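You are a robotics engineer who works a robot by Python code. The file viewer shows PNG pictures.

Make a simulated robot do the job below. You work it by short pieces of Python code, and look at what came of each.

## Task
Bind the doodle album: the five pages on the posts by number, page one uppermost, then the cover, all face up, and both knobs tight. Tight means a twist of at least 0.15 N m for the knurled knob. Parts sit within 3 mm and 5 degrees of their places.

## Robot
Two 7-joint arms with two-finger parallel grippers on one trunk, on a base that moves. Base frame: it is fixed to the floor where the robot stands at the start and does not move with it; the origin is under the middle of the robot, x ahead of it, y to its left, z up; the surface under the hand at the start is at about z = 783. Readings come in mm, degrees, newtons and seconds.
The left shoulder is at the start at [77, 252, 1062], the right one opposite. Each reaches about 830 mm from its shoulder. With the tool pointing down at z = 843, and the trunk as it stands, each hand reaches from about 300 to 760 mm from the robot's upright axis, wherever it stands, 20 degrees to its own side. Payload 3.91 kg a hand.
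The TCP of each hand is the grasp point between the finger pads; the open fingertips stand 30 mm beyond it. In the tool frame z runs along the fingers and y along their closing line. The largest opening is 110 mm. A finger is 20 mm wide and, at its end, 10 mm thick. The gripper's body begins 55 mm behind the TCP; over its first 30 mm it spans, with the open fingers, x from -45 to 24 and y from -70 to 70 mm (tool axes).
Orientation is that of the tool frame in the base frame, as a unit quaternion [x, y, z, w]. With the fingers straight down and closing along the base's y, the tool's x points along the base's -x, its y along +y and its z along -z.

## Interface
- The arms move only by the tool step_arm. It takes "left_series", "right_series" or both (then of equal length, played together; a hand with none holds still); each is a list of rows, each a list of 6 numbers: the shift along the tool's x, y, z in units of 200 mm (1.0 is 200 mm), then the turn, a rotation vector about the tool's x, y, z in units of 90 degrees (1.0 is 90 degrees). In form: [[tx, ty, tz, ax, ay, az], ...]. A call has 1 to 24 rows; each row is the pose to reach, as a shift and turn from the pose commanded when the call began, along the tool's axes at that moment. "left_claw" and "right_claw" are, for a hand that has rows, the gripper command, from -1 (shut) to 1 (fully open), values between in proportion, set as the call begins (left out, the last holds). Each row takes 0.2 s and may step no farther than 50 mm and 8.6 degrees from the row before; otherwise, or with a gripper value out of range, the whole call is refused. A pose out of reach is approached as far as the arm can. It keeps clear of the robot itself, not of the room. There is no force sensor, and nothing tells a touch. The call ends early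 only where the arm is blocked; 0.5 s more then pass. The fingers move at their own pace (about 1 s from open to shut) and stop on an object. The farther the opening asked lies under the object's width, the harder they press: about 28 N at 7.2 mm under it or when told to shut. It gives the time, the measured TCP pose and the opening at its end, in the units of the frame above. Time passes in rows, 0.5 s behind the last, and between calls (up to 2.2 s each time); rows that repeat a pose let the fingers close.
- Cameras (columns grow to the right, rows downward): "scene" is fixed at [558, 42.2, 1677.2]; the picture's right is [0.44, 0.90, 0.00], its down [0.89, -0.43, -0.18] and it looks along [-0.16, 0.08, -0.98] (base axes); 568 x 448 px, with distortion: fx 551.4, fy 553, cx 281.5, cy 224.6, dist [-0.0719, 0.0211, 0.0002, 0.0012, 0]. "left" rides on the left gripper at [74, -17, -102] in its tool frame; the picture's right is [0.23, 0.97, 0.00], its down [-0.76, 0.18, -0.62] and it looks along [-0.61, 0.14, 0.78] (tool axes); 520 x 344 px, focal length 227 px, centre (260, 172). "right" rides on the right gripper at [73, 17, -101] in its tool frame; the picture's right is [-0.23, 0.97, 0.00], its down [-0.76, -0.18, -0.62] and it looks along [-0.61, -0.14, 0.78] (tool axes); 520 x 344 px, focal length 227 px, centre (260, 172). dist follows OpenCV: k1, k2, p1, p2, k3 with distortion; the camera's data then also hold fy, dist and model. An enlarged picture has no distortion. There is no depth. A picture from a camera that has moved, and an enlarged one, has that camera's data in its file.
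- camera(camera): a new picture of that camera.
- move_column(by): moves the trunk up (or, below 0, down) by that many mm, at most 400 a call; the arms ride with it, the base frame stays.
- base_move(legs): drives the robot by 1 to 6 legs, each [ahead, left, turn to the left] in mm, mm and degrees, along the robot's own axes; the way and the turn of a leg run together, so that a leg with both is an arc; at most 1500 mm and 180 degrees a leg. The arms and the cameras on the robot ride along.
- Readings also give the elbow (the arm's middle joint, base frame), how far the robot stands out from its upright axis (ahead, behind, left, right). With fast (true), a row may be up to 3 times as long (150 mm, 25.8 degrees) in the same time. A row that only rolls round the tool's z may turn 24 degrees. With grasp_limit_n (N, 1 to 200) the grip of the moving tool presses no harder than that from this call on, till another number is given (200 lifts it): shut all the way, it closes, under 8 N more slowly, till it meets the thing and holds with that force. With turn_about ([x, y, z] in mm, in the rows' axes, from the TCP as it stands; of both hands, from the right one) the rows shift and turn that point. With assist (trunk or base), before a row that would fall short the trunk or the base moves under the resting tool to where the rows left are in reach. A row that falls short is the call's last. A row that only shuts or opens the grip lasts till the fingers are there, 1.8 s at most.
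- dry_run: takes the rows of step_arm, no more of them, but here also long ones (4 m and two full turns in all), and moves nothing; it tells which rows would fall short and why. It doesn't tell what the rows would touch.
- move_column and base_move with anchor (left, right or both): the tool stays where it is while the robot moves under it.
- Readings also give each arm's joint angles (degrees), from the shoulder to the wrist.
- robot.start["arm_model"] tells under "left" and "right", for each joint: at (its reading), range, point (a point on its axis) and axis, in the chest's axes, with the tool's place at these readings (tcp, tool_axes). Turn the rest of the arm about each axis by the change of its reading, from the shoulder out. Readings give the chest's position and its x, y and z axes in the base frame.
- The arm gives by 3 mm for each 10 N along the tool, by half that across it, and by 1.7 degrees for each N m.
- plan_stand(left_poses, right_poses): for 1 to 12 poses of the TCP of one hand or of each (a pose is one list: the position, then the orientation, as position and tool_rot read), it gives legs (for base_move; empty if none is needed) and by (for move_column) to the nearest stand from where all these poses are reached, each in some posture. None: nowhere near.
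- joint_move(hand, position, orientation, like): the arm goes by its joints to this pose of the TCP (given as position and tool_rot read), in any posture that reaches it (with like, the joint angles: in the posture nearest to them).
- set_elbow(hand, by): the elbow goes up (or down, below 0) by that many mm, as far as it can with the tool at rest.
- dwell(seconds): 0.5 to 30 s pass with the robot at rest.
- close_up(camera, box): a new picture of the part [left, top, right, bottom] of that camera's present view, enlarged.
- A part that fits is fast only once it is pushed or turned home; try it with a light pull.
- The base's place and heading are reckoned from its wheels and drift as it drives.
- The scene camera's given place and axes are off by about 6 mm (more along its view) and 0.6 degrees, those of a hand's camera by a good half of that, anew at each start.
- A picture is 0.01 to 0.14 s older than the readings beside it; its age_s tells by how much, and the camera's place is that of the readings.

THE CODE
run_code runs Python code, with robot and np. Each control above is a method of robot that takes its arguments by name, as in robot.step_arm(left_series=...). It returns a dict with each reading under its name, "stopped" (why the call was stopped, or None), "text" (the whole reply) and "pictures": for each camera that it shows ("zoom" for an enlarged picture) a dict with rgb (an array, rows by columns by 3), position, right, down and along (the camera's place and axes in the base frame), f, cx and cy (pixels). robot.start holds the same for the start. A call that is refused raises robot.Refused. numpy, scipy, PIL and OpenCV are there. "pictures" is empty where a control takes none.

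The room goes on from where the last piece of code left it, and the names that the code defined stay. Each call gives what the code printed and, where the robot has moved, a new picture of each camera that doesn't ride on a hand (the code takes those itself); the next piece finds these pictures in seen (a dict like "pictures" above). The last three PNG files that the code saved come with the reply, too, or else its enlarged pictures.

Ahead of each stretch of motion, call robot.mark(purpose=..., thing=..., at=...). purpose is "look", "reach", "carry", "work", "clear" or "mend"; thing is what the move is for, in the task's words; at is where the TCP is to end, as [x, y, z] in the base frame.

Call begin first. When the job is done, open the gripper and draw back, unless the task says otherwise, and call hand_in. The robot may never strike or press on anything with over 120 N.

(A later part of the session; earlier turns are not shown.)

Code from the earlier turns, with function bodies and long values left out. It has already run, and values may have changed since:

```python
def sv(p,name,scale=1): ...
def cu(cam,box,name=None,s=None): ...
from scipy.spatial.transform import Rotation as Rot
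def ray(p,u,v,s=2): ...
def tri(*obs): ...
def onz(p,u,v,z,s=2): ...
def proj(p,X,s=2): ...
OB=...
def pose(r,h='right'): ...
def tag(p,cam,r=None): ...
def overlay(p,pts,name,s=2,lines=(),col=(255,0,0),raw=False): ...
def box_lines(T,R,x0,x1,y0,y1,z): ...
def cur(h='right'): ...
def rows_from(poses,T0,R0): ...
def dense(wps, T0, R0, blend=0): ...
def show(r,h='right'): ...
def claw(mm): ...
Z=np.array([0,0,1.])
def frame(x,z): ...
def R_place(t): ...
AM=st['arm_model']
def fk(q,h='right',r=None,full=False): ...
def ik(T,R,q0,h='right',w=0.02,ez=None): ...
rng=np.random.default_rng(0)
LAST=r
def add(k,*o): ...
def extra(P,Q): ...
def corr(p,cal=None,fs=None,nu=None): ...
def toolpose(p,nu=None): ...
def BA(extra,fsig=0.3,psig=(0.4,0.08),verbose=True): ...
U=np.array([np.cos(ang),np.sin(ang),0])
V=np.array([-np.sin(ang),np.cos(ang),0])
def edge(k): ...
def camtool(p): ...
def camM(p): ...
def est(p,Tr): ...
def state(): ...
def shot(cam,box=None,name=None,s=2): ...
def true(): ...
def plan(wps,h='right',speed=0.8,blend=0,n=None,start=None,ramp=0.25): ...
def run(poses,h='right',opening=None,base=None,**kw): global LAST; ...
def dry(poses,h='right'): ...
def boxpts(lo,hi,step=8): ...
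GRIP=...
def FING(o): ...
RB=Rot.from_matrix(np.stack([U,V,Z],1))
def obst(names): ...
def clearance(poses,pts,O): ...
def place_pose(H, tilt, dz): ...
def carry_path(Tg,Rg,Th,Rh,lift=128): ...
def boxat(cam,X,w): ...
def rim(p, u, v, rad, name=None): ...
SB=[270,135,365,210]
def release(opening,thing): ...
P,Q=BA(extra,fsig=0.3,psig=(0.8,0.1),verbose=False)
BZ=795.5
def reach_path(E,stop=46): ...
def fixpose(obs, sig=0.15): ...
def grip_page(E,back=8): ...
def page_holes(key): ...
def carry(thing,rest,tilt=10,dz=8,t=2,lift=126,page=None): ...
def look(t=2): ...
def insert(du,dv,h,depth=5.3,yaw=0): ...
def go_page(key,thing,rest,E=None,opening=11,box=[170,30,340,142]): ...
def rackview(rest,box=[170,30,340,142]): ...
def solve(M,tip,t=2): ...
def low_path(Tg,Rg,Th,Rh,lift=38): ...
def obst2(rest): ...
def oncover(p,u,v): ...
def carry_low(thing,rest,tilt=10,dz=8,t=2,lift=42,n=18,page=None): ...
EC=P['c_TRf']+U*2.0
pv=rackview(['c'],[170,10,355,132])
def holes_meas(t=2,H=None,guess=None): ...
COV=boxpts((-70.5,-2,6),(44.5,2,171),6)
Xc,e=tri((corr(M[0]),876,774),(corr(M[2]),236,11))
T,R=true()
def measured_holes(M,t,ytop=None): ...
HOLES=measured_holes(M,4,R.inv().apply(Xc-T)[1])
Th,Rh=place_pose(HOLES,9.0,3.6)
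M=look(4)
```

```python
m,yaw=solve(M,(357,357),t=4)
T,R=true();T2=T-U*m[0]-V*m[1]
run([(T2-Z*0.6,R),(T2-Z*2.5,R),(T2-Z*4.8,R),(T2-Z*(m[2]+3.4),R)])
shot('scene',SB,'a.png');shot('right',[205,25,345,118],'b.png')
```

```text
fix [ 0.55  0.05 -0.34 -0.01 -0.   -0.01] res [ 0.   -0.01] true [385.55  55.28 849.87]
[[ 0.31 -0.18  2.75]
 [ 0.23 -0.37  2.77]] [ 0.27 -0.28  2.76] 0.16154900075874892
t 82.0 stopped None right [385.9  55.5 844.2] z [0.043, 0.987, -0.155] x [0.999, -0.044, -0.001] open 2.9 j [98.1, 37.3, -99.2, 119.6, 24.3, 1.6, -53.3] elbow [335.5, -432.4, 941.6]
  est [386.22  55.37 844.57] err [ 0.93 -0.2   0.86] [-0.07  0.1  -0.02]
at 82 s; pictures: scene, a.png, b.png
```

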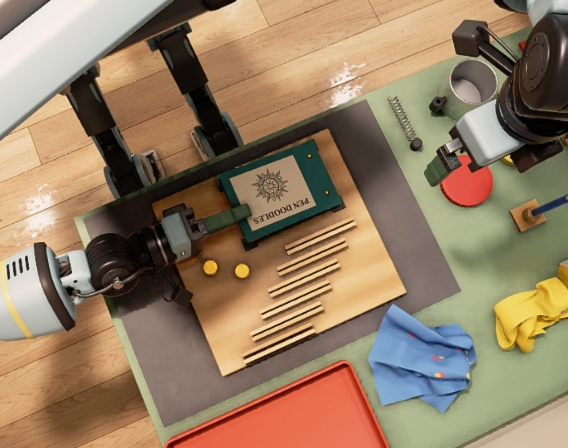

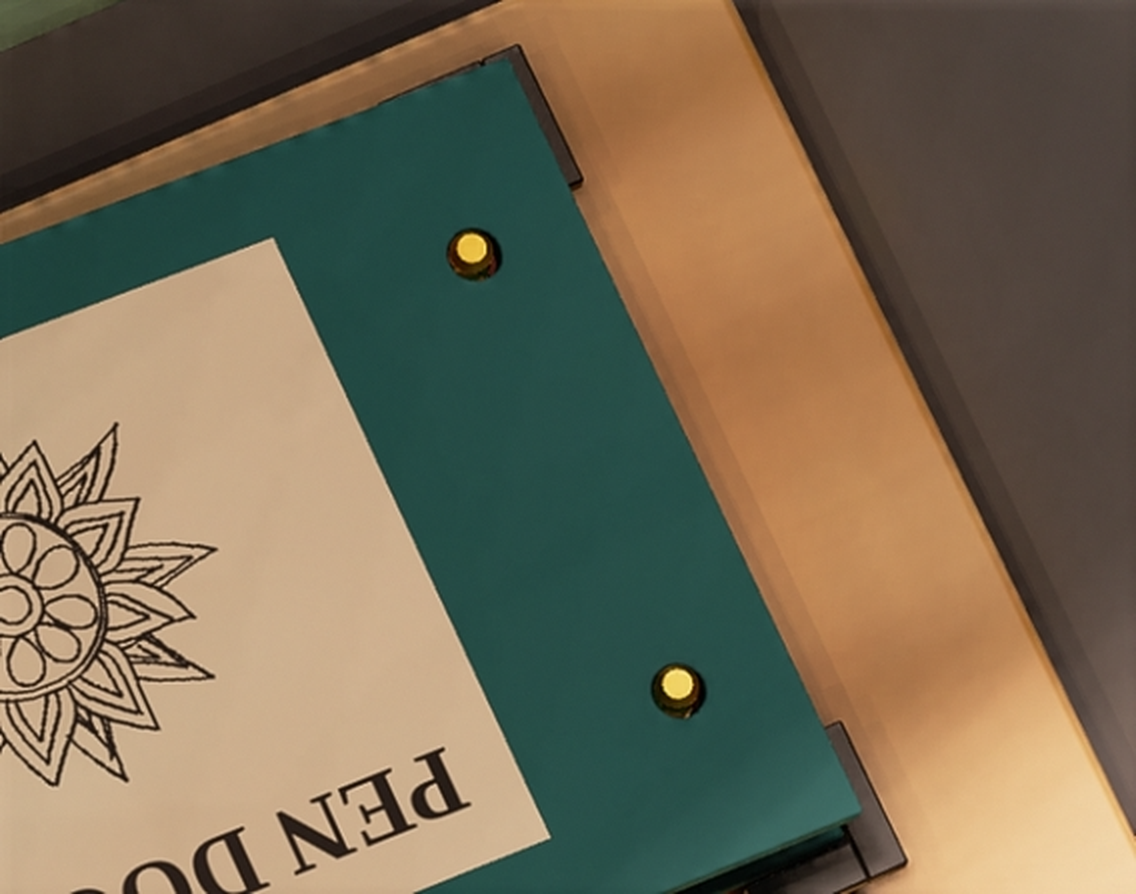

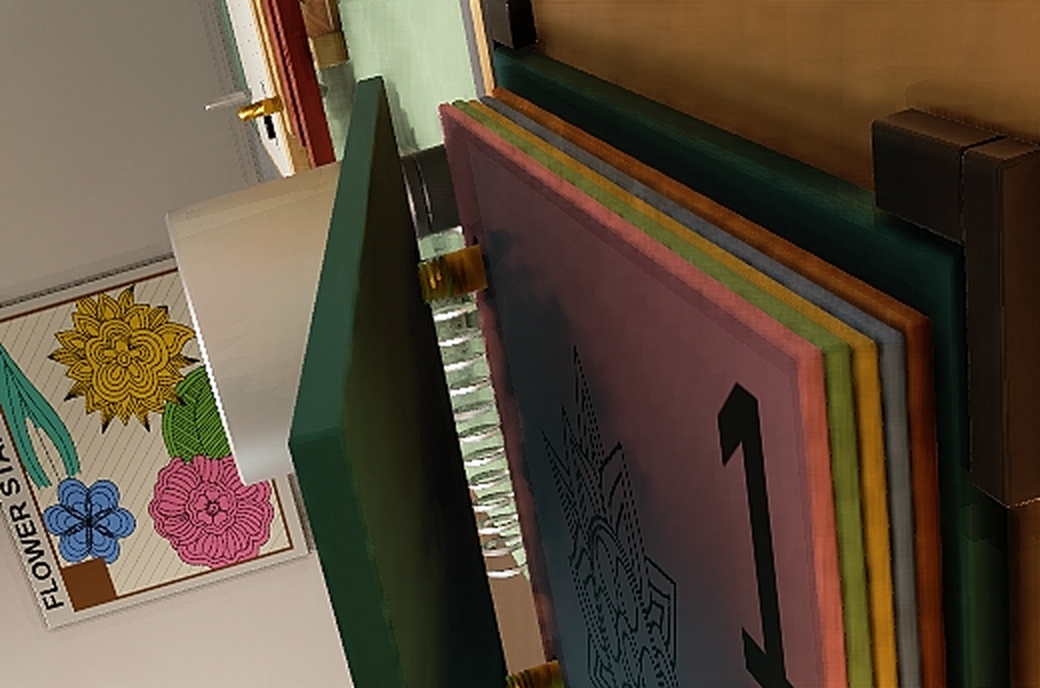

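```python
release(33,'cover')
shot('scene',[205,130,365,256],'a.png');vk=shot('right',[225,20,425,152],'b.png');vp=shot('right',[235,40,325,120],'c.png')
```

```text
t 84.5 stopped None right [383.1  13.4 846.9] z [0.043, 0.987, -0.155] x [0.999, -0.044, -0.001] open 32.9 j [101.4, 44.5, -102.9, 122.8, 23.4, 6.4, -52.2] elbow [318.2, -462.9, 965.5]
  est [383.71  12.97 847.24] err [-0.85 -0.44 -0.33] [ 0.12 -0.06 -0.15]
at 84 s; pictures: scene, a.png, b.png, c.png
```

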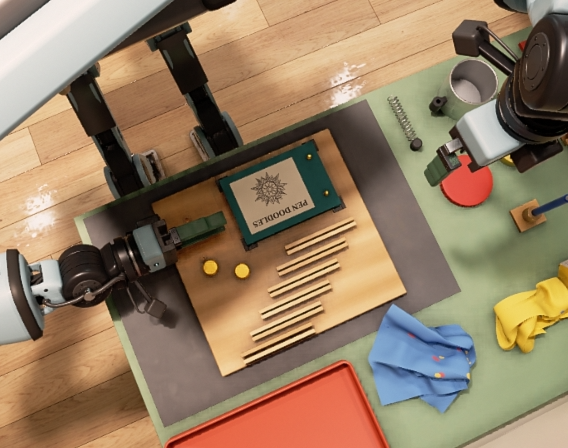

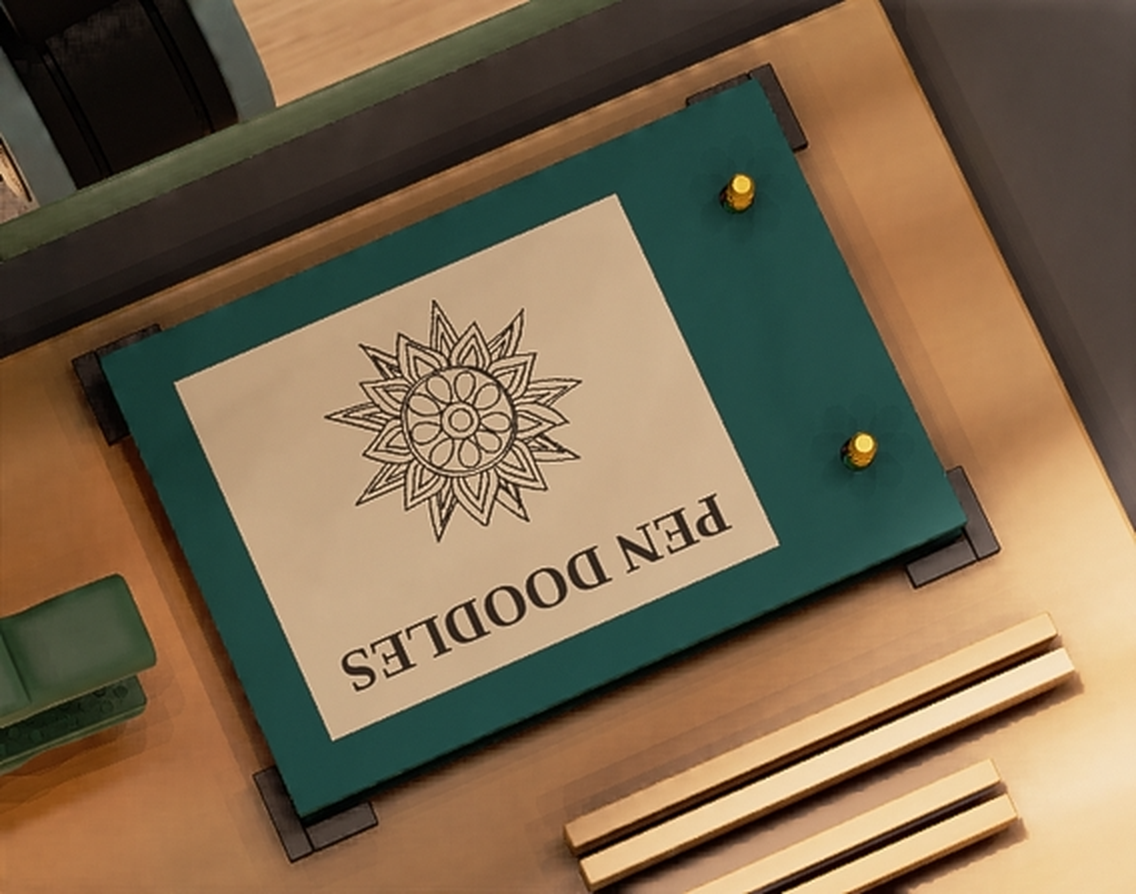

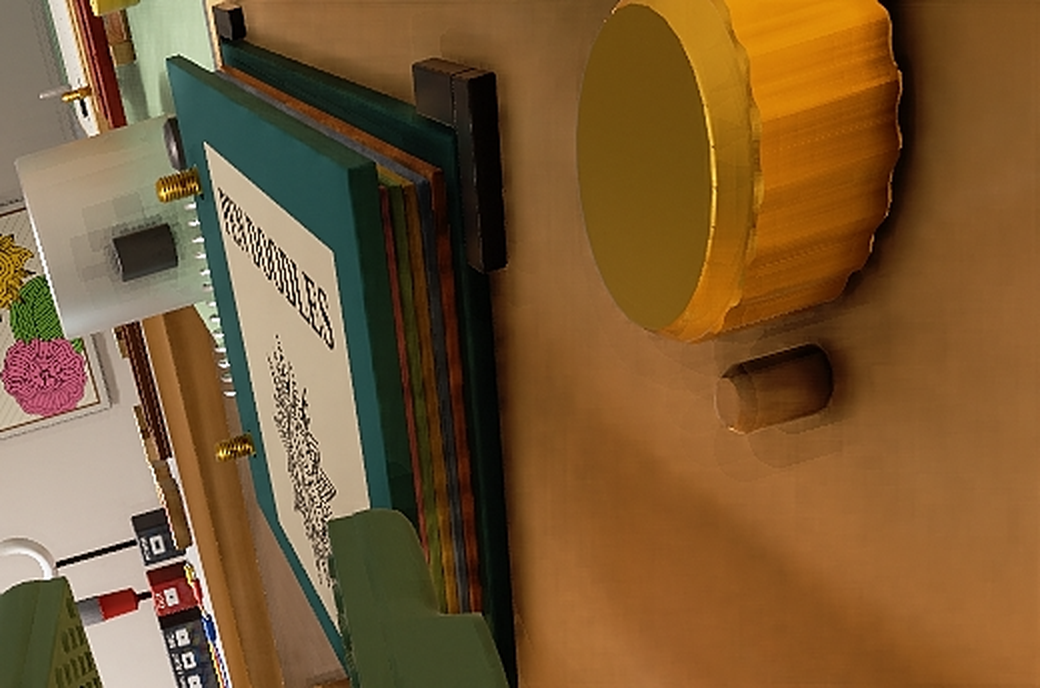

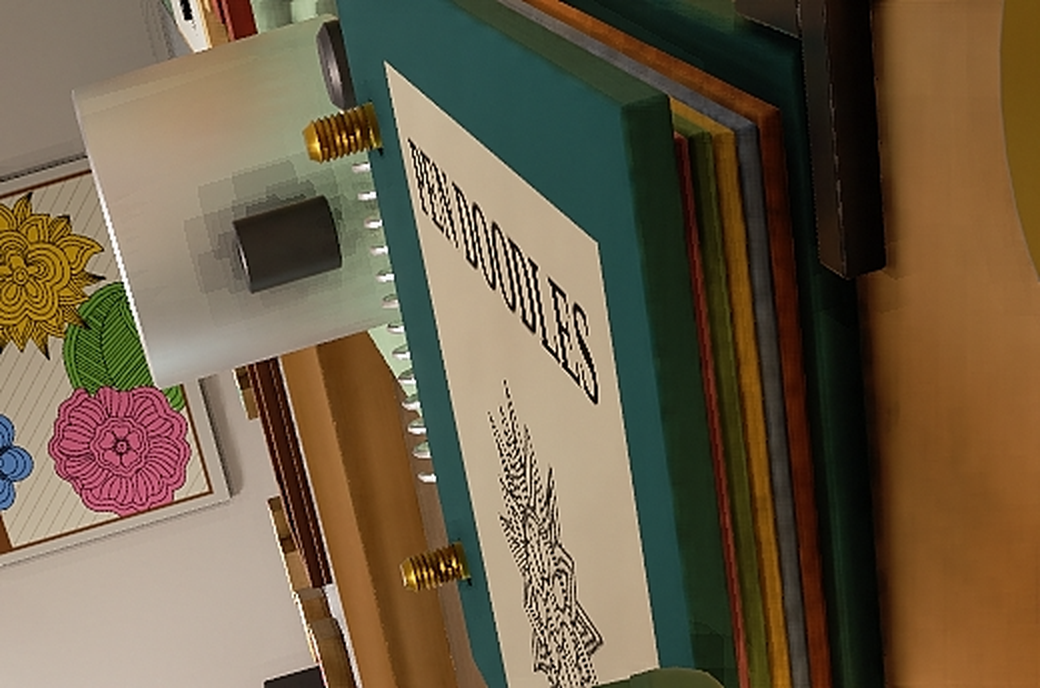

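```python
def R_down(yaw): # yaw 0: tool x along base -x; positive = clockwise from above
    return Rot.from_quat([0,1,0,0])*Rot.from_euler('z',yaw,degrees=True)
q=np.array(LAST['right_joint angles']);print(LAST['text'].split('right_elbow')[1][:120])
KA=P['knobA'];KB=P['knobB'];T,R=true()
for yaw in(-14,-104,76,166):
    print('yaw',yaw,np.degrees((R.inv()*R_down(yaw)).magnitude()).round())
    qq=q.copy()
    for Tt,Rt in plan([(np.r_[KA[:2],860],R_down(yaw))],n=20): qq,e=ik(Tt,Rt,qq,w=0.05)
    print(' knob',qq.round(),round(e,1),fk(qq,full=True)[3].round())
    for k in('postF','postN'):
        q2=qq.copy()
        for Tt,Rt in plan([(np.r_[P[k][:2],850],R_down(yaw))],n=8,start=(np.r_[KA[:2],860],R_down(yaw))): q2,e=ik(Tt,Rt,q2,w=0.05)
        print(' ',k,q2.round(),round(e,1),fk(q2,full=True)[3].round())
    dry([(T+Z*50,R),(np.r_[KA[:2],870],R_down(yaw)),(np.r_[KA[:2],827],R_down(yaw)),(np.r_[KA[:2],880],R_down(yaw)),(np.r_[P['postN'][:2],880],R_down(yaw)),(np.r_[P['postN'][:2],843],R_down(yaw))])
```

```text
: [318.2, -462.9, 965.5]
right joints allow a turn about the tool's z of: [270.0, -210.0]
trunk travel left (down, up): 
yaw -14 167.0
 knob [  96.   11.  -64.  106.   69. -115.   71.] 0.0 [ 381. -289.  930.]
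  postF [109. -23. -79.  66.  72. -99.  73.] 0.2 [ 365.  -95. 1001.]
  postN [ 108.  -23.  -82.   78.   75. -100.   85.] 0.2 [364. -94. 995.]
right hand would fall short: row 5, 6 (row 5: the arm would meet the robot's body; short by 40.0 mm and 0.0 degrees; no clear posture reaches the last pose from here; it does with the base 71.0 mm ahead and 71.0 to the left; it does with the tool turned by [15.0, 4.0, 0.0] degrees about the base axes; with assist the robot looks for a place from which the rows are in reach)
yaw -104 105.0
 knob [128.  16. -99. 106.  94. -82. -14.] 0.0 [ 404. -314. 1092.]
  postF [125. -23. -97.  66.  95. -84. -16.] 0.0 [ 372.  -97. 1071.]
  postN [126. -23. -97.  78.  95. -83.  -4.] 0.0 [ 371.  -95. 1076.]
right hand would fall short: row 5, 6 (row 5: the arm would meet the robot's body; short by 58.0 mm and 0.0 degrees; no clear posture reaches the last pose from here; it does with the base 71.0 mm ahead and 71.0 to the left; it does with the tool turned by [15.0, 4.0, 0.0] degrees about the base axes; with assist the robot looks for a place from which the rows are in reach)
yaw 76 126.0
 knob [ 170.  -12. -145.  106.  -27.   35.  -48.] 0.0 [ 312. -168. 1285.]
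  postF [ 128.  -23. -101.   66.  -80.   80.  -16.] 0.2 [ 371.  -95. 1087.]
  postN [127. -23. -98.  78. -84.  81.  -4.] 0.2 [ 371.  -94. 1083.]
right hand would fall short: row 5, 6 (row 5: the arm would meet the robot's body; short by 46.0 mm and 0.0 degrees; no clear posture reaches the last pose from here; it does with the base 71.0 mm ahead and 71.0 to the left; it does with the tool turned by [15.0, 4.0, 0.0] degrees about the base axes; with assist the robot looks for a place from which the rows are in reach)
yaw 166 82.0
 knob [ 170.  -12. -145.  106.  -27.   35.   42.] 0.0 [ 312. -168. 1285.]
  postF [ 128.  -23. -101.   66.  -80.   80.   74.] 0.2 [ 371.  -95. 1087.]
  postN [127. -23. -98.  78. -84.  81.  86.] 0.2 [ 371.  -95. 1083.]
right hand would fall short: row 5, 6 (row 5: the arm would meet the robot's body; short by 47.0 mm and 0.0 degrees; no clear posture reaches the last pose from here; it does with the base 71.0 mm ahead and 71.0 to the left; it does with the tool turned by [15.0, 4.0, 0.0] degrees about the base axes; with assist the robot looks for a place from which the rows are in reach)
at 84 s; pictures: scene
```

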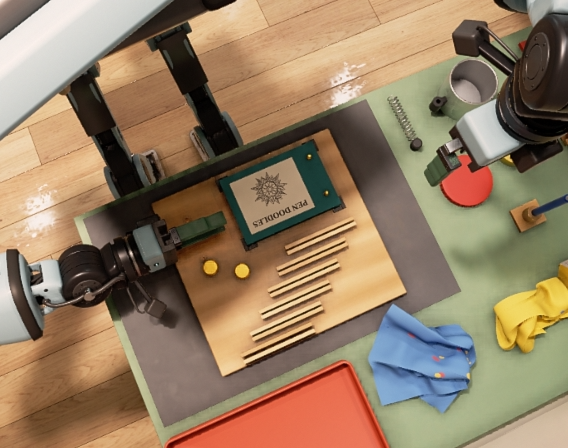

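```python
def dryL(poses):
    T0,R0=cur('left');print(robot.dry_run(left_series=rows_from(poses,T0,R0))['text'])
ql=np.array(LAST['left_joint angles']);TL,RL=cur('left');print(ql,TL,LAST['left_elbow'])
for yaw in(-14,-104,76):
    print('yaw',yaw)
    qq=ql.copy()
    for Tt,Rt in plan([(np.r_[KA[:2],827],R_down(yaw))],h='left',n=20): qq,e=ik(Tt,Rt,qq,h='left',w=0.05)
    print(' knob',qq.round(),round(e,1),fk(qq,'left',full=True)[3].round())
    for k in('postF','postN'):
        q2=qq.copy()
        for Tt,Rt in plan([(np.r_[P[k][:2],843],R_down(yaw))],h='left',n=8,start=(np.r_[KA[:2],827],R_down(yaw))): q2,e=ik(Tt,Rt,q2,h='left',w=0.05)
        print(' ',k,q2.round(),round(e,1),fk(q2,'left',full=True)[3].round())
    dryL([(np.r_[KB[:2],1000],R_down(yaw)),(np.r_[P['postN'][:2],1000],R_down(yaw)),(np.r_[P['postN'][:2],843],R_down(yaw))])
    print(robot.plan_stand(left_poses=[list(map(float,np.r_[X,R_down(yaw).as_quat()])) for X in(np.r_[KA[:2],827],np.r_[KB[:2],827],np.r_[P['postN'][:2],843],np.r_[P['postF'][:2],843])])['text'])
```

```text
[  4.  136.4  41.6  92.4 129.8 -91.3  30.6] [ 492.9  331.1 1115.2] [217.6, 466.7, 1278.1]
yaw -14
 knob [-66. 147.  89. 119.  80. -70. 101.] 77.6 [ 369.  408. 1020.]
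  postF [-63. 128.  90. 127.  85. -89.  89.] 0.0 [ 303.  497. 1042.]
  postN [-62. 124.  88. 141.  84. -88.  98.] 0.0 [ 285.  513. 1045.]
left hand would fall short: row 1, 2 (row 1: joint 2 at its end (1 is at the shoulder); short by 108.0 mm and 5.0 degrees; another posture of the arm reaches the last pose; with assist the robot looks for a place from which the rows are in reach)
legs: []
by: 0.0
yaw -104
 knob [-66. 147.  89. 113.  89. -69. 172.] 88.6 [ 369.  408. 1020.]
  postF [-16. 147.  33. 126. 107. -47. 172.] 4.7 [ 309.  420. 1235.]
  postN [ -9. 147.  26. 137. 108. -40. 172.] 19.1 [ 284.  422. 1261.]
left hand would fall short: row 1, 2, 3 (row 1: joint 2 at its end (1 is at the shoulder); short by 106.0 mm and 34.0 degrees; another posture of the arm reaches the last pose; with assist the robot looks for a place from which the rows are in reach)
legs: []
by: 0.0
yaw 76
 knob [-66. 147.  89. 119.  80. -70.  11.] 77.7 [ 369.  408. 1020.]
  postF [-63. 128.  90. 127.  85. -89.  -1.] 0.0 [ 303.  497. 1042.]
  postN [-62. 124.  88. 141.  84. -88.   8.] 0.0 [ 285.  513. 1045.]
left hand would fall short: row 1, 2 (row 1: joint 2 at its end (1 is at the shoulder); short by 108.0 mm and 26.0 degrees; another posture of the arm reaches the last pose; with assist the robot looks for a place from which the rows are in reach)
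legs: []
by: 0.0
at 84 s; pictures: scene
```

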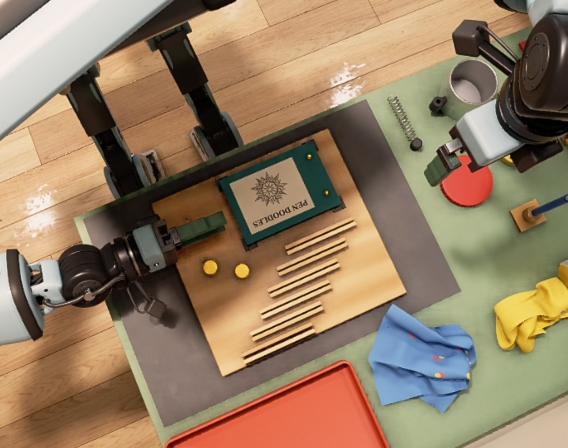

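```python
limL=np.array(AM['left']['range'])
for nm,X in (('knobB',np.r_[KB[:2],900]),('knobA',np.r_[KA[:2],827]),('postN',np.r_[P['postN'][:2],843])):
    print(nm);S=[]
    for i in range(24):
        q_,e=ik(X,R_down(14),rng.uniform(limL[:,0],limL[:,1]),h='left',w=0.001)
        if e<1:S.append(q_)
    for q_ in sorted(S,key=lambda q:(np.sign(q[5]),q[0]))[::2]: print(q_.round(0),fk(q_,'left',full=True)[3].round(0))
print(robot.plan_stand(right_poses=[list(map(float,np.r_[X,R_down(y).as_quat()])) for X in(np.r_[KA[:2],827],np.r_[P['postN'][:2],843],np.r_[P['postF'][:2],843]) for y in(0,90,180,270)])['text'])
T,R=true()
for sh in(120,170,220):
    D=np.array([0,sh,0.]);print('shift',sh)
    for yaw in(166,-104):
        dry([(T+Z*70,R),(np.r_[KA[:2],880]-D,R_down(yaw)),(np.r_[KA[:2],827]-D,R_down(yaw)),(np.r_[KA[:2],880]-D,R_down(yaw)),(np.r_[P['postN'][:2],880]-D,R_down(yaw)),(np.r_[P['postN'][:2],843]-D,R_down(yaw))])
```

```text
knobB
[ 103.   14.  -63.  103.   75. -115.   68.] [392. 307. 967.]
[ 103.   14.  -63.  103.   75. -115.   68.] [392. 307. 967.]
[ 112.   18.  -74.  103.   84. -105.   69.] [ 399.  325. 1015.]
[ 149.   14. -116.  103.  113.  -67.   64.] [ 377.  309. 1198.]
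[ 127.   20.  -90.  103.  -86.   90. -110.] [ 400.  335. 1087.]
[ 170.   -3. -143.  103.  -32.   44. -139.] [ 317.  216. 1292.]
knobA
[  91.    7.  -64.  103.   61. -115.   68.] [369. 268. 900.]
[  91.    7.  -64.  103.   61. -115.   68.] [369. 268. 900.]
[  92.    8.  -66.  103.   63. -113.   69.] [372. 272. 907.]
[ 126.   12. -102.  103.   91.  -79.   77.] [ 408.  292. 1077.]
[  91.    7.  -64.  103. -118.  115. -112.] [369. 268. 900.]
postN
[-33. 129.  56. 141.  89. -69.  71.] [ 293.  494. 1143.]
[-11. 147.  30. 141.  96. -44.  70.] [ 294.  421. 1253.]
[  79.   47.  -49.  141.   76. -115.   65.] [265. 482. 910.]
[ 166.   36. -147.  141.   95.  -48.   71.] [ 294.  435. 1238.]
[ -39.  127.   62.  141.  -92.   73. -109.] [ 292.  501. 1122.]
[ -11.  147.   30.  141.  -84.   44. -110.] [ 293.  421. 1253.]
[ -11.  147.   30.  141.  -84.   44. -110.] [ 293.  421. 1253.]
[  79.   47.  -49.  141. -104.  115. -115.] [265. 482. 910.]
[ 128.   56. -103.  141.  -94.   82. -109.] [ 288.  511. 1076.]
legs: [[0.0, 75.0, 0.0]]
by: 0.0
shift 120
every row is in reach
every row is in reach
shift 170
every row is in reach
every row is in reach
shift 220
every row is in reach
every row is in reach
at 84 s; pictures: scene
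```

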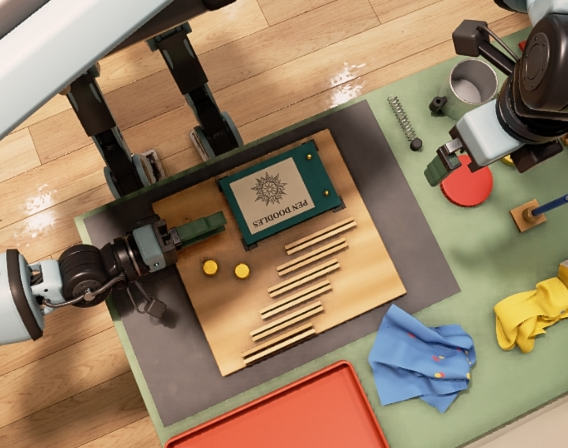

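```python
q=np.array(LAST['right_joint angles']);T,R=true()
RK=R_down(166);TK=np.r_[KA[:2],858]
qt,e=ik(TK,RK,np.array([118,18,-88,108,88,-92,-104.]),ez=1050);print(qt.round(),e)
T_fk,R_fk=fk(q);wps=[]
for t in np.linspace(0,1,11)[1:]:
    tj=t;qq=q+(qt-q)*tj;Tt,Rt=fk(qq)
    # keep the orientation of the joint path, take the TCP over a low arc
    s=t*t*(3-2*t);Tp=T+(TK-T)*s;Tp[2]=T[2]+(TK[2]-T[2])*t+52*np.sin(np.pi*t**0.7)
    wps.append((Tp,Rt if t<1 else RK))
fine=plan(wps,n=60)
O=obst2([]);O['album']=(np.array([315.3,63.2,BZ]),np.zeros(3),np.array([115,165,18]))
print(sorted(clearance(fine,np.vstack([GRIP,FING(36)]),O).items(),key=lambda x:x[1])[:6])
path=plan(wps,n=18,ramp=0.2,blend=0.3);qq=q.copy()
for Tt,Rt in path:
    qq,e=ik(Tt,Rt,qq,w=0.05);print(Tt.round(),Rt.apply([0,0,1]).round(2),qq.round(),fk(qq,full=True)[3].round())
print(max(np.degrees((path[i][1].inv()*path[i+1][1]).magnitude()) for i in range(len(path)-1)))
dry(path)
```

```text
[ 120.   16.  -90.  106.   88.  -90. -104.] 0.00046405688488552305
[('board', (6.9, 0)), ('table', (17.4, 0)), ('knobA', (20.4, 59)), ('album', (21.4, 0)), ('knobB', (23.2, 59)), ('peg', (26.1, 0))]
[384.  13. 851.] [ 0.06  0.98 -0.17] [ 102.   45. -103.  124.   24.    4.  -52.] [ 316. -465.  968.]
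[384.  13. 861.] [ 0.09  0.97 -0.21] [ 104.   45. -102.  126.   24.   -0.  -51.] [ 316. -468.  975.]
[385.  12. 877.] [ 0.13  0.96 -0.26] [ 106.   46. -101.  130.   25.   -8.  -50.] [ 319. -469.  988.]
[388.  11. 889.] [ 0.19  0.92 -0.34] [ 111.   45. -101.  134.   28.  -17.  -49.] [ 327. -467. 1007.]
[392.   9. 897.] [ 0.23  0.87 -0.43] [ 117.   44. -103.  136.   32.  -24.  -48.] [ 336. -460. 1031.]
[396.   7. 902.] [ 0.26  0.81 -0.52] [ 123.   41. -104.  136.   37.  -30.  -49.] [ 346. -450. 1058.]
[402.   5. 903.] [ 0.28  0.75 -0.6 ] [ 129.   39. -107.  136.   44.  -34.  -51.] [ 353. -438. 1086.]
[407.   3. 902.] [ 0.28  0.68 -0.68] [ 134.   36. -109.  134.   52.  -37.  -54.] [ 359. -424. 1113.]
[413.   0. 899.] [ 0.27  0.6  -0.75] [ 139.   33. -111.  132.   61.  -39.  -59.] [ 363. -408. 1136.]
[418.  -2. 895.] [ 0.25  0.52 -0.82] [ 142.   30. -112.  129.   69.  -42.  -66.] [ 366. -392. 1153.]
[423.  -4. 890.] [ 0.22  0.44 -0.87] [ 143.   27. -113.  126.   78.  -45.  -73.] [ 370. -377. 1163.]
[427.  -6. 884.] [ 0.18  0.36 -0.92] [ 144.   24. -113.  122.   85.  -48.  -80.] [ 374. -362. 1168.]
[430.  -7. 878.] [ 0.14  0.27 -0.95] [ 144.   21. -113.  119.   91.  -52.  -87.] [ 379. -346. 1169.]
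[433.  -8. 872.] [ 0.1   0.19 -0.98] [ 143.   18. -113.  115.   96.  -57.  -94.] [ 384. -331. 1168.]
[434.  -9. 866.] [ 0.06  0.11 -0.99] [ 143.   16. -113.  111.  100.  -61.  -99.] [ 388. -316. 1166.]
[435.  -9. 862.] [ 0.02  0.05 -1.  ] [ 142.   14. -113.  108.  102.  -64. -103.] [ 391. -304. 1163.]
[435. -10. 859.] [ 0.01  0.01 -1.  ] [ 142.   12. -113.  107.  104.  -66. -106.] [ 393. -297. 1162.]
[435. -10. 858.] [-0. -0. -1.] [ 142.   12. -113.  106.  104.  -67. -107.] [ 393. -294. 1161.]
6.333579310094924
every row is in reach
at 84 s; pictures: scene
```

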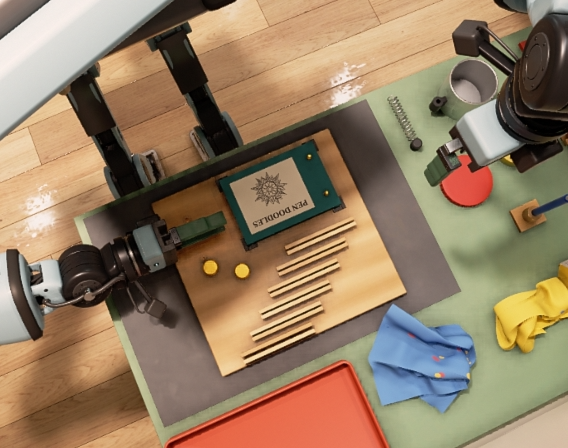

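```python
robot.mark(purpose='reach',thing='first knob',at=[float(KA[0]),float(KA[1]),827.5])
run(path,opening=37);print(LAST['text'].split('right_elbow')[1][:120])
k1=shot('right',name='a.png');k1z=shot('right',[200,75,340,168],'b.png')
for k in('knobA','knobB','peg','peg2','postN','postF'):print(k,proj(corr(k1),P[k]),proj(corr(k1z),P[k]))
```

```text
t 88.4 stopped None right [433.8  -9.  858.5] z [-0.004, 0.003, -1.0] x [0.969, 0.248, -0.003] open 37.3 j [140.6, 12.3, -112.0, 106.1, 103.6, -68.4, -106.7] elbow [395.1, -297.2, 1154.3]
  est [434.51  -8.62 858.31] err [-0.79  1.03  0.31] [0.05 0.26 0.24]
: [395.1, -297.2, 1154.3]
right joints allow a turn about the tool's z of: [280.0, -60.0]
trunk travel left (down, up): 
knobA [533.05 242.88] [494.27 343.55]
knobB [413.94 168.54] [53.67 68.59]
peg [541.4  275.91] [525.16 465.73]
peg2 [529.85 392.96] [482.43 898.7 ]
postN [ 68.4  420.01] [-1224.49   998.76]
postF [-27.18 305.25] [-1578.04   574.25]
at 88 s; pictures: scene, a.png, b.png
```

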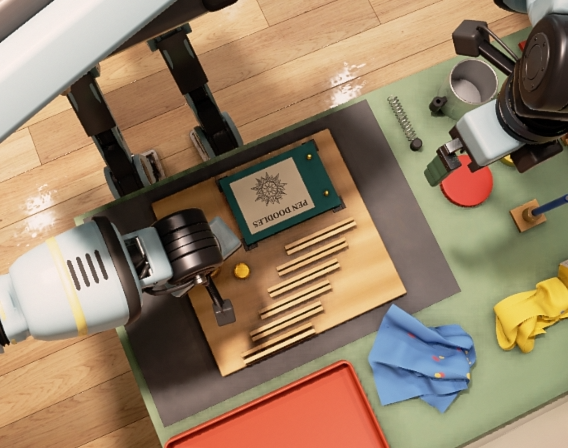

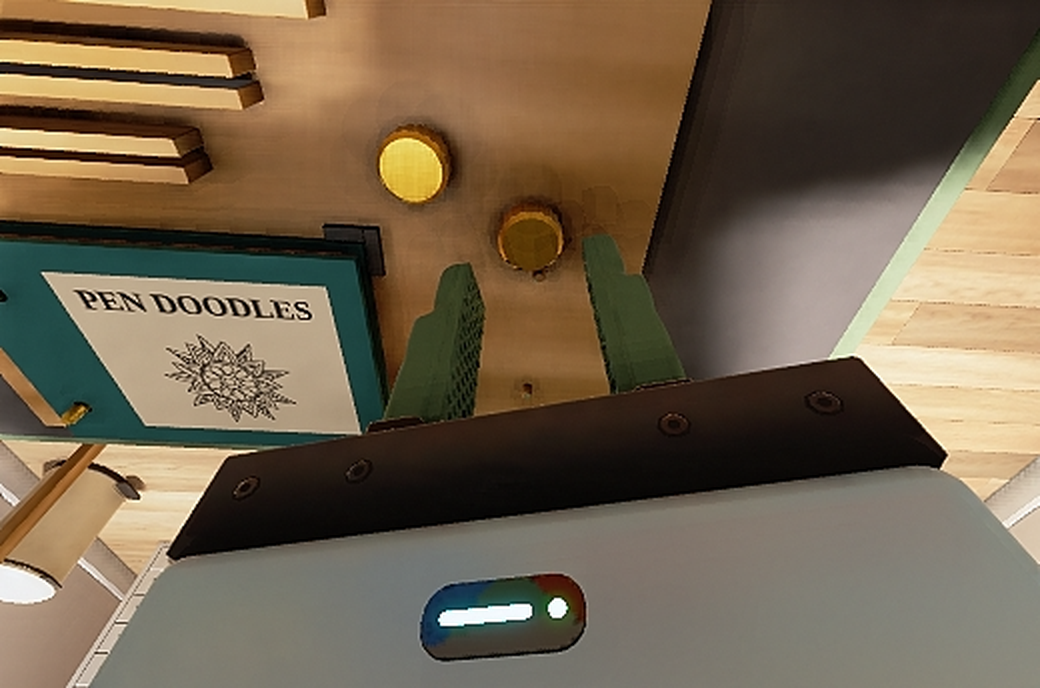

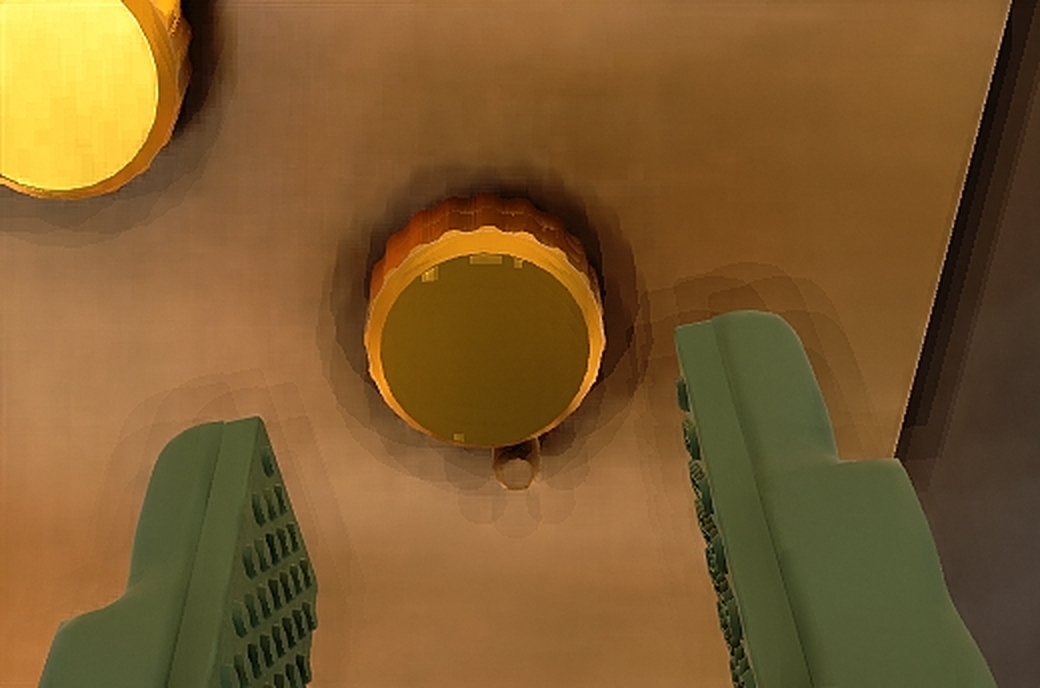

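```python
k1b=shot('right',[150,50,290,143],'a.png');k1c=shot('right',[0,160,110,233],'b.png');k1d=shot('right',[220,160,310,220],'c.png')
for k in('knobB','base_FR'):print(k,proj(corr(k1b),P[k]))
print(proj(corr(k1c),P['postN']),proj(corr(k1d),P['peg2']))
```

```text
knobB [423.67 253.59]
base_FR [241.37 522.7 ]
[322.13 471.21] [519.07 418.31]
at 88 s; pictures: a.png, b.png, c.png
```

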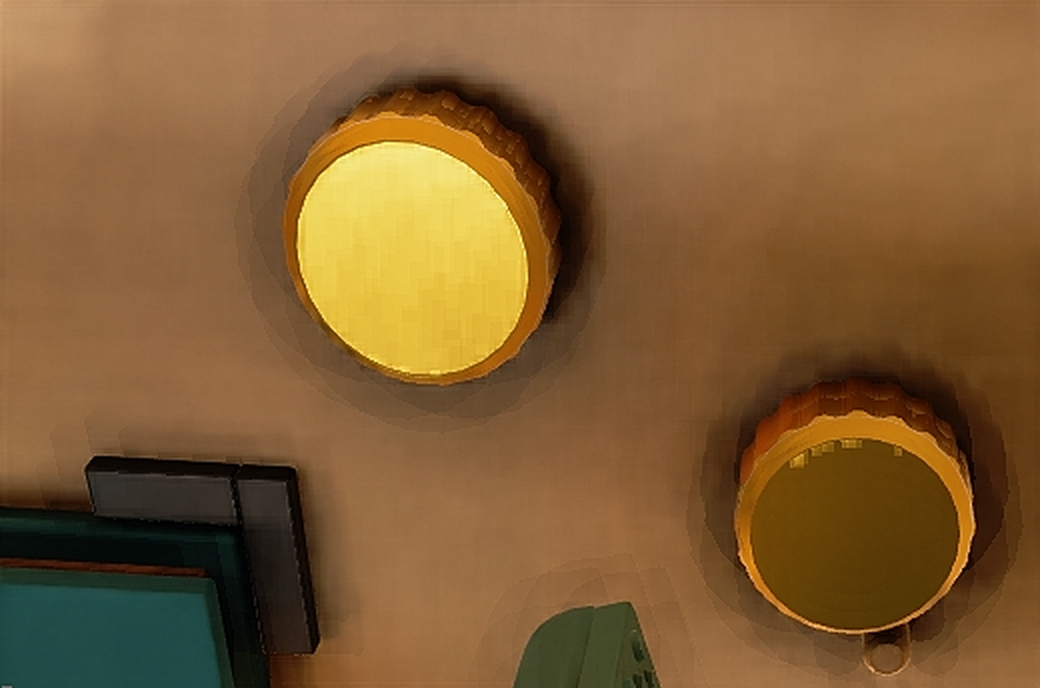

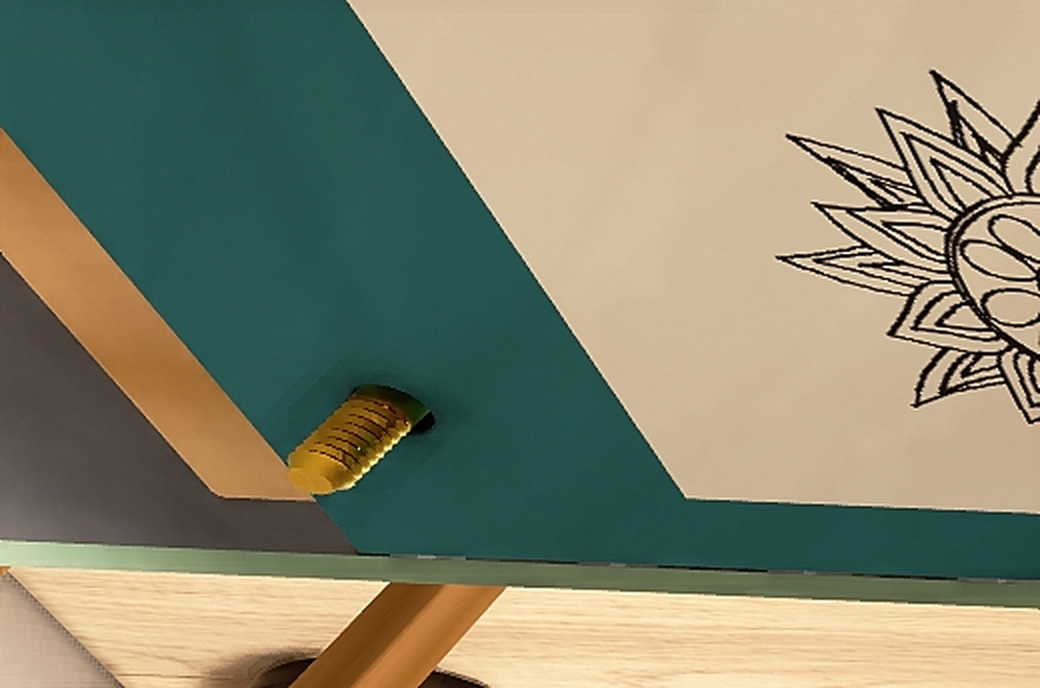

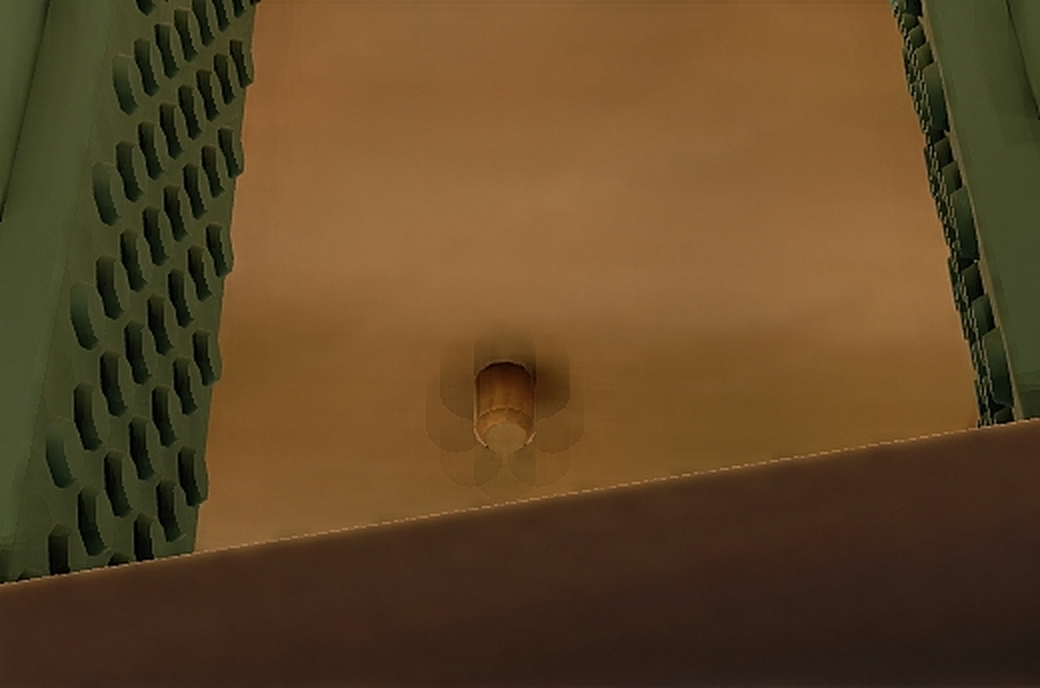

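```python
def circ(C,r,n=Z,N=60):
    a=np.cross(n,[1,0,0.1]);a/=np.linalg.norm(a);b=np.cross(n,a);t=np.linspace(0,2*np.pi,N);return C+r*(np.outer(np.cos(t),a)+np.outer(np.sin(t),b))
def debias(p,C,u,v,r=10.8):
    uv=proj(corr(p),circ(C,r,N=200));b=(uv.min(0)+uv.max(0))/2-proj(corr(p),C);print('size',uv.max(0)-uv.min(0),'bias',b);return (p,u-b[0],v-b[1])
add('knobA',debias(k1z,P['knobA'],485.5,350),debias(k1b,P['knobA'],855,534));add('knobB',debias(k1b,P['knobB'],412.5,258))
add('peg',(k1z,515,473));add('peg2',(k1d,506,438));add('postN',(k1c,310,480))
P,Q=BA(extra,fsig=0.3,psig=(0.8,0.1),verbose=False)
for k in('postN','postF','postNb','knobA','knobB','peg','peg2','b_BRback'):print(k,P[k],np.array([np.linalg.norm(proj(corr(p),P[k])-[u,v])*np.linalg.norm(P[k]-p['position'])/p['f']/2 for p,u,v in OB[k]]))
T,R=true();print(T,R.inv().apply(P['knobA']-T),(R*RK.inv()).as_rotvec(degrees=True));print(Q['fm'],Q['fp'])
overlay(k1b,[],'a.png',lines=[circ(P[k]-Z*dz,r) for k in('knobA','knobB') for dz,r in((0,10.8),(2,12.7),(11.5,12.7))])
```

```text
size [206.4  190.04] bias [ 0.1  -3.65]
size [206.4  190.04] bias [ 0.1  -3.65]
size [231.2  234.41] bias [-0.67 -5.  ]
{'scene': array([ 2.66, -0.95,  2.21, -0.22,  0.7 ,  0.36]), 'right': array([-3.2 ,  2.29, -9.96,  0.22, -0.12, -0.12]), 'left': array([ 2.18, -1.05,  1.16, -0.39,  0.37,  0.13])} {'scene': np.float64(-0.052830038342258495), 'right': np.float64(0.07568738320764191), 'left': np.float64(0.0861021365139024)} {0: array([ 0.5 ,  0.24, -0.66, -0.05, -0.09, -0.06]), 1: array([ 0.16, -0.21,  0.56,  0.02, -0.  ,  0.07]), 4.0: array([ 0.12, -0.24,  0.27,  0.03,  0.05, -0.03]), 5.6: array([-0.42,  0.13,  0.21, -0.05,  0.03, -0.  ]), 11.0: array([-0.56,  0.27,  0.26, -0.07, -0.04, -0.07]), 15.6: array([-0.7 ,  0.27, -0.  ,  0.05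, -0.03,  0.05]), 19.4: array([-0.96,  0.57,  0.11,  0.03,  0.04,  0.07]), 21.2: array([-0.2 ,  0.01, -0.2 ,  0.1 ,  0.01,  0.08]), 33.2: array([ 0.05,  0.13, -0.38,  0.09, -0.01, -0.02]), 34.9: array([-0.24, -0.13,  0.43,  0.14,  0.03, -0.04]), 39.4: array([ 0.79,  0.02, -1.01, -0.02, -0.  , -0.02]), 47.0: array([-0.12,  0.63,  0.71,  0.02, -0.01, -0.02]), 48.7: array([-0.56,  0.94,  0.53,  0.06, -0.01, -0.12]), 52.6: array([ 1.  ,  0.12, -0.06, -0.  , -0.  , -0.02]), 60.2: array([-0.21,  0.2 ,  0.06,  0.09,  0.01,  0.02]), 62.0: array([-0.12,  0.3 ,  0.27, -0.01,  0.01,  0.  ]), 66.3: array([ 0.56,  0.08, -0.03, -0.  , -0.  , -0.01]), 73.8: array([-0.67,  0.  ,  0.65,  0.04, -0.01,  0.04]), 75.6: array([-0.34, -0.14, -0.53, -0.02, -0.  , -0.05]), 80.0: array([-0.36, -0.13, -0.55, -0.01,  0.  ,  0.01]), 81.0: array([ 0.55,  0.05, -0.34, -0.01, -0.  , -0.01]), 88.4: array([ 0.51, -0.62, -0.42,  0.06, -0.06,  0.02])} cost 102.83260926475364 sd [1.52 1.31 2.76 0.09 0.1  0.06 0.18 0.46 0.64 0.06 0.05 0.07]
postN [345.44 210.89 822.51] [0.22 0.21 0.15 0.34 0.26 0.45 0.05]
postF [411.57 208.32 822.68] [0.21 0.04 0.31 0.07 0.31 0.42]
postNb [345.25 210.84 798.94] [0.15 0.23 0.21 0.24 0.11]
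knobA [435.24  -9.24 806.89] [0.08 0.19 0.15 0.14 0.07 0.05]
knobB [462.48  33.39 806.94] [0.07 0.04 0.11 0.27 0.05]
peg [417.98 -13.36 802.07] [0.03 1.1  0.31 0.18 0.17]
peg2 [347.79 -10.88 801.34] [0.15 0.38 0.24]
b_BRback [488.39  64.51 795.56] [0.05 0.22 0.11]
[435.02  -9.24 857.89] [ 0.37  0.19 50.99] [0.11 0.2  0.26]
[  8.37 -56.76  30.77] [ 8.07 56.56 32.03]
at 88 s; pictures: a.png
```

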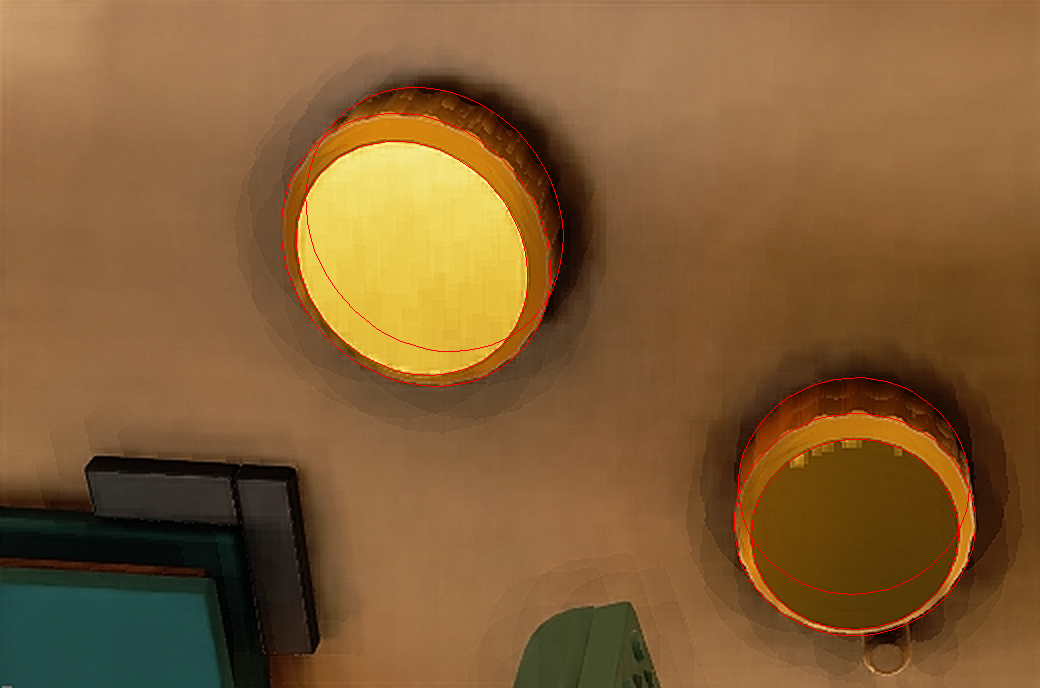

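```python
KA=P['knobA'].copy();KB=P['knobB'].copy();P['postN'][2]=P['postF'][2]=(P['postN'][2]+P['postF'][2])/2
run(plan([(np.r_[KA[:2],828.5],RK)],n=4))
k2=shot('right',[130,50,340,189]);overlay(k2,[],'a.png',lines=[circ(P[k]-Z*dz,r) for k in('knobA','knobB') for dz,r in((0,10.8),)])
for k in('knobA','knobB'):
    uv=proj(corr(k2),circ(P[k],10.8,N=200));print(k,uv.min(0),uv.max(0))
sv(k2,'b.png',2)
```

```text
t 89.6 stopped None right [434.4  -8.5 828.7] z [0.002, 0.0, -1.0] x [0.971, 0.24, 0.002] open 37.3 j [137.7, 11.5, -114.1, 105.8, 99.7, -66.4, -104.7] elbow [400.2, -290.5, 1136.5]
  est [435.14  -8.93 828.62] err [-0.11  0.31  0.12] [-0.3  -0.23 -0.21]
knobA [593.95 387.49] [752.88 525.25]
knobB [235.08 168.82] [416.93 343.74]
at 90 s; pictures: scene, a.png, b.png
```

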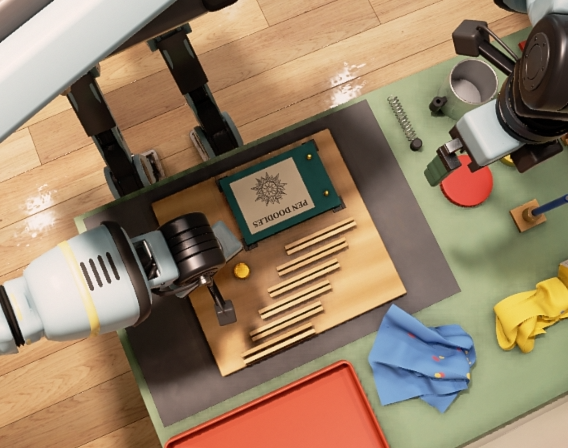

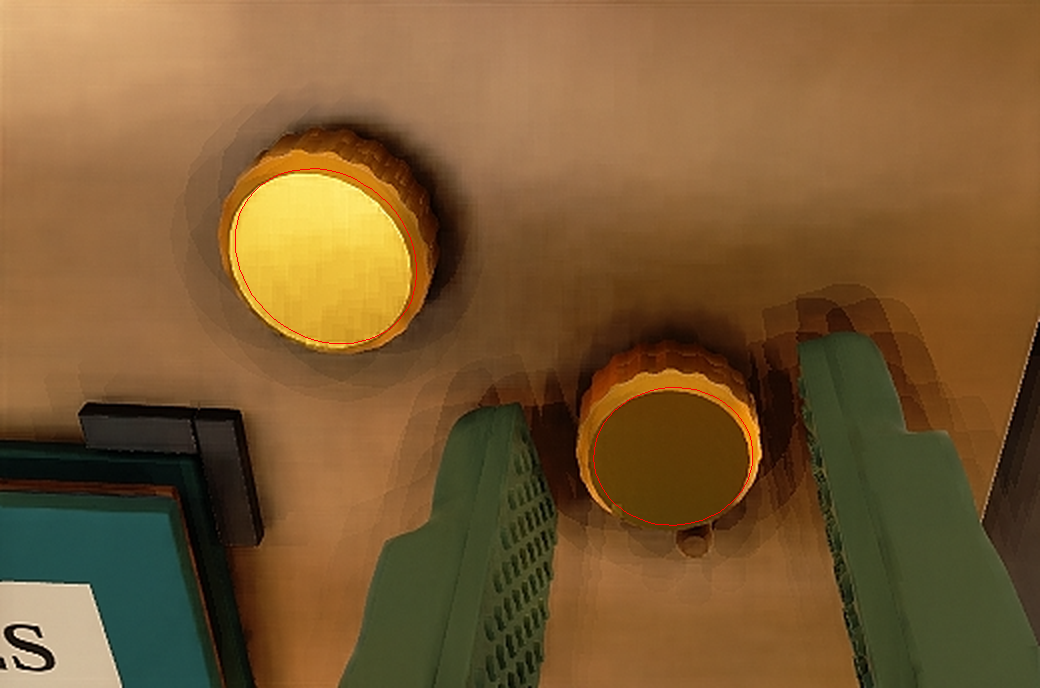

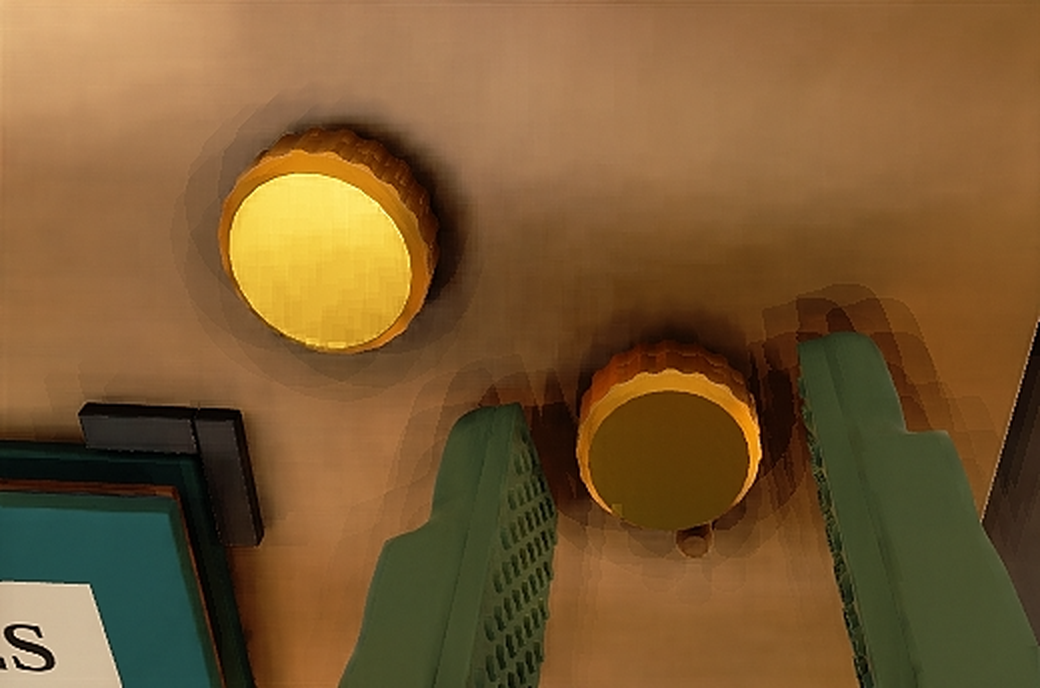

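```python
oa=debias(k2,KA,(588+749)/2,(391+530)/2);ob=debias(k2,KB,(229+411)/2,(173+348)/2)
fixpose([(*oa,KA),(*ob,KB),(k2,695,545,P['peg'])])
T,R=true();print('knob in tool',R.inv().apply(KA-T))
run([(T,R)],opening=0,grasp_limit_n=20)
KBX=[215,100,305,160]
k3=shot('right',KBX,'a.png')
```

```text
size [158.93 137.75] bias [ 0.06 -3.01]
size [181.84 174.92] bias [-0.77 -4.3 ]
fix [ 0.29 -0.58 -0.43 -0.01  0.01 -0.03] res [ 0.08 -0.1   0.08 -0.05 -0.25  0.2 ] true [435.42  -9.51 828.19]
knob in tool [-0.16 -0.43 21.3 ]
t 90.6 stopped None right [434.4  -8.5 828.8] z [0.002, -0.002, -1.0] x [0.971, 0.24, 0.002] open 24.1 j [137.7, 11.5, -114.1, 105.8, 99.7, -66.4, -104.6] elbow [400.2, -290.5, 1136.5]
  est [435.15  -8.93 828.71] err [-0.27  0.58  0.52] [ 0.   -0.03  0.03]
at 91 s; pictures: scene, a.png
```

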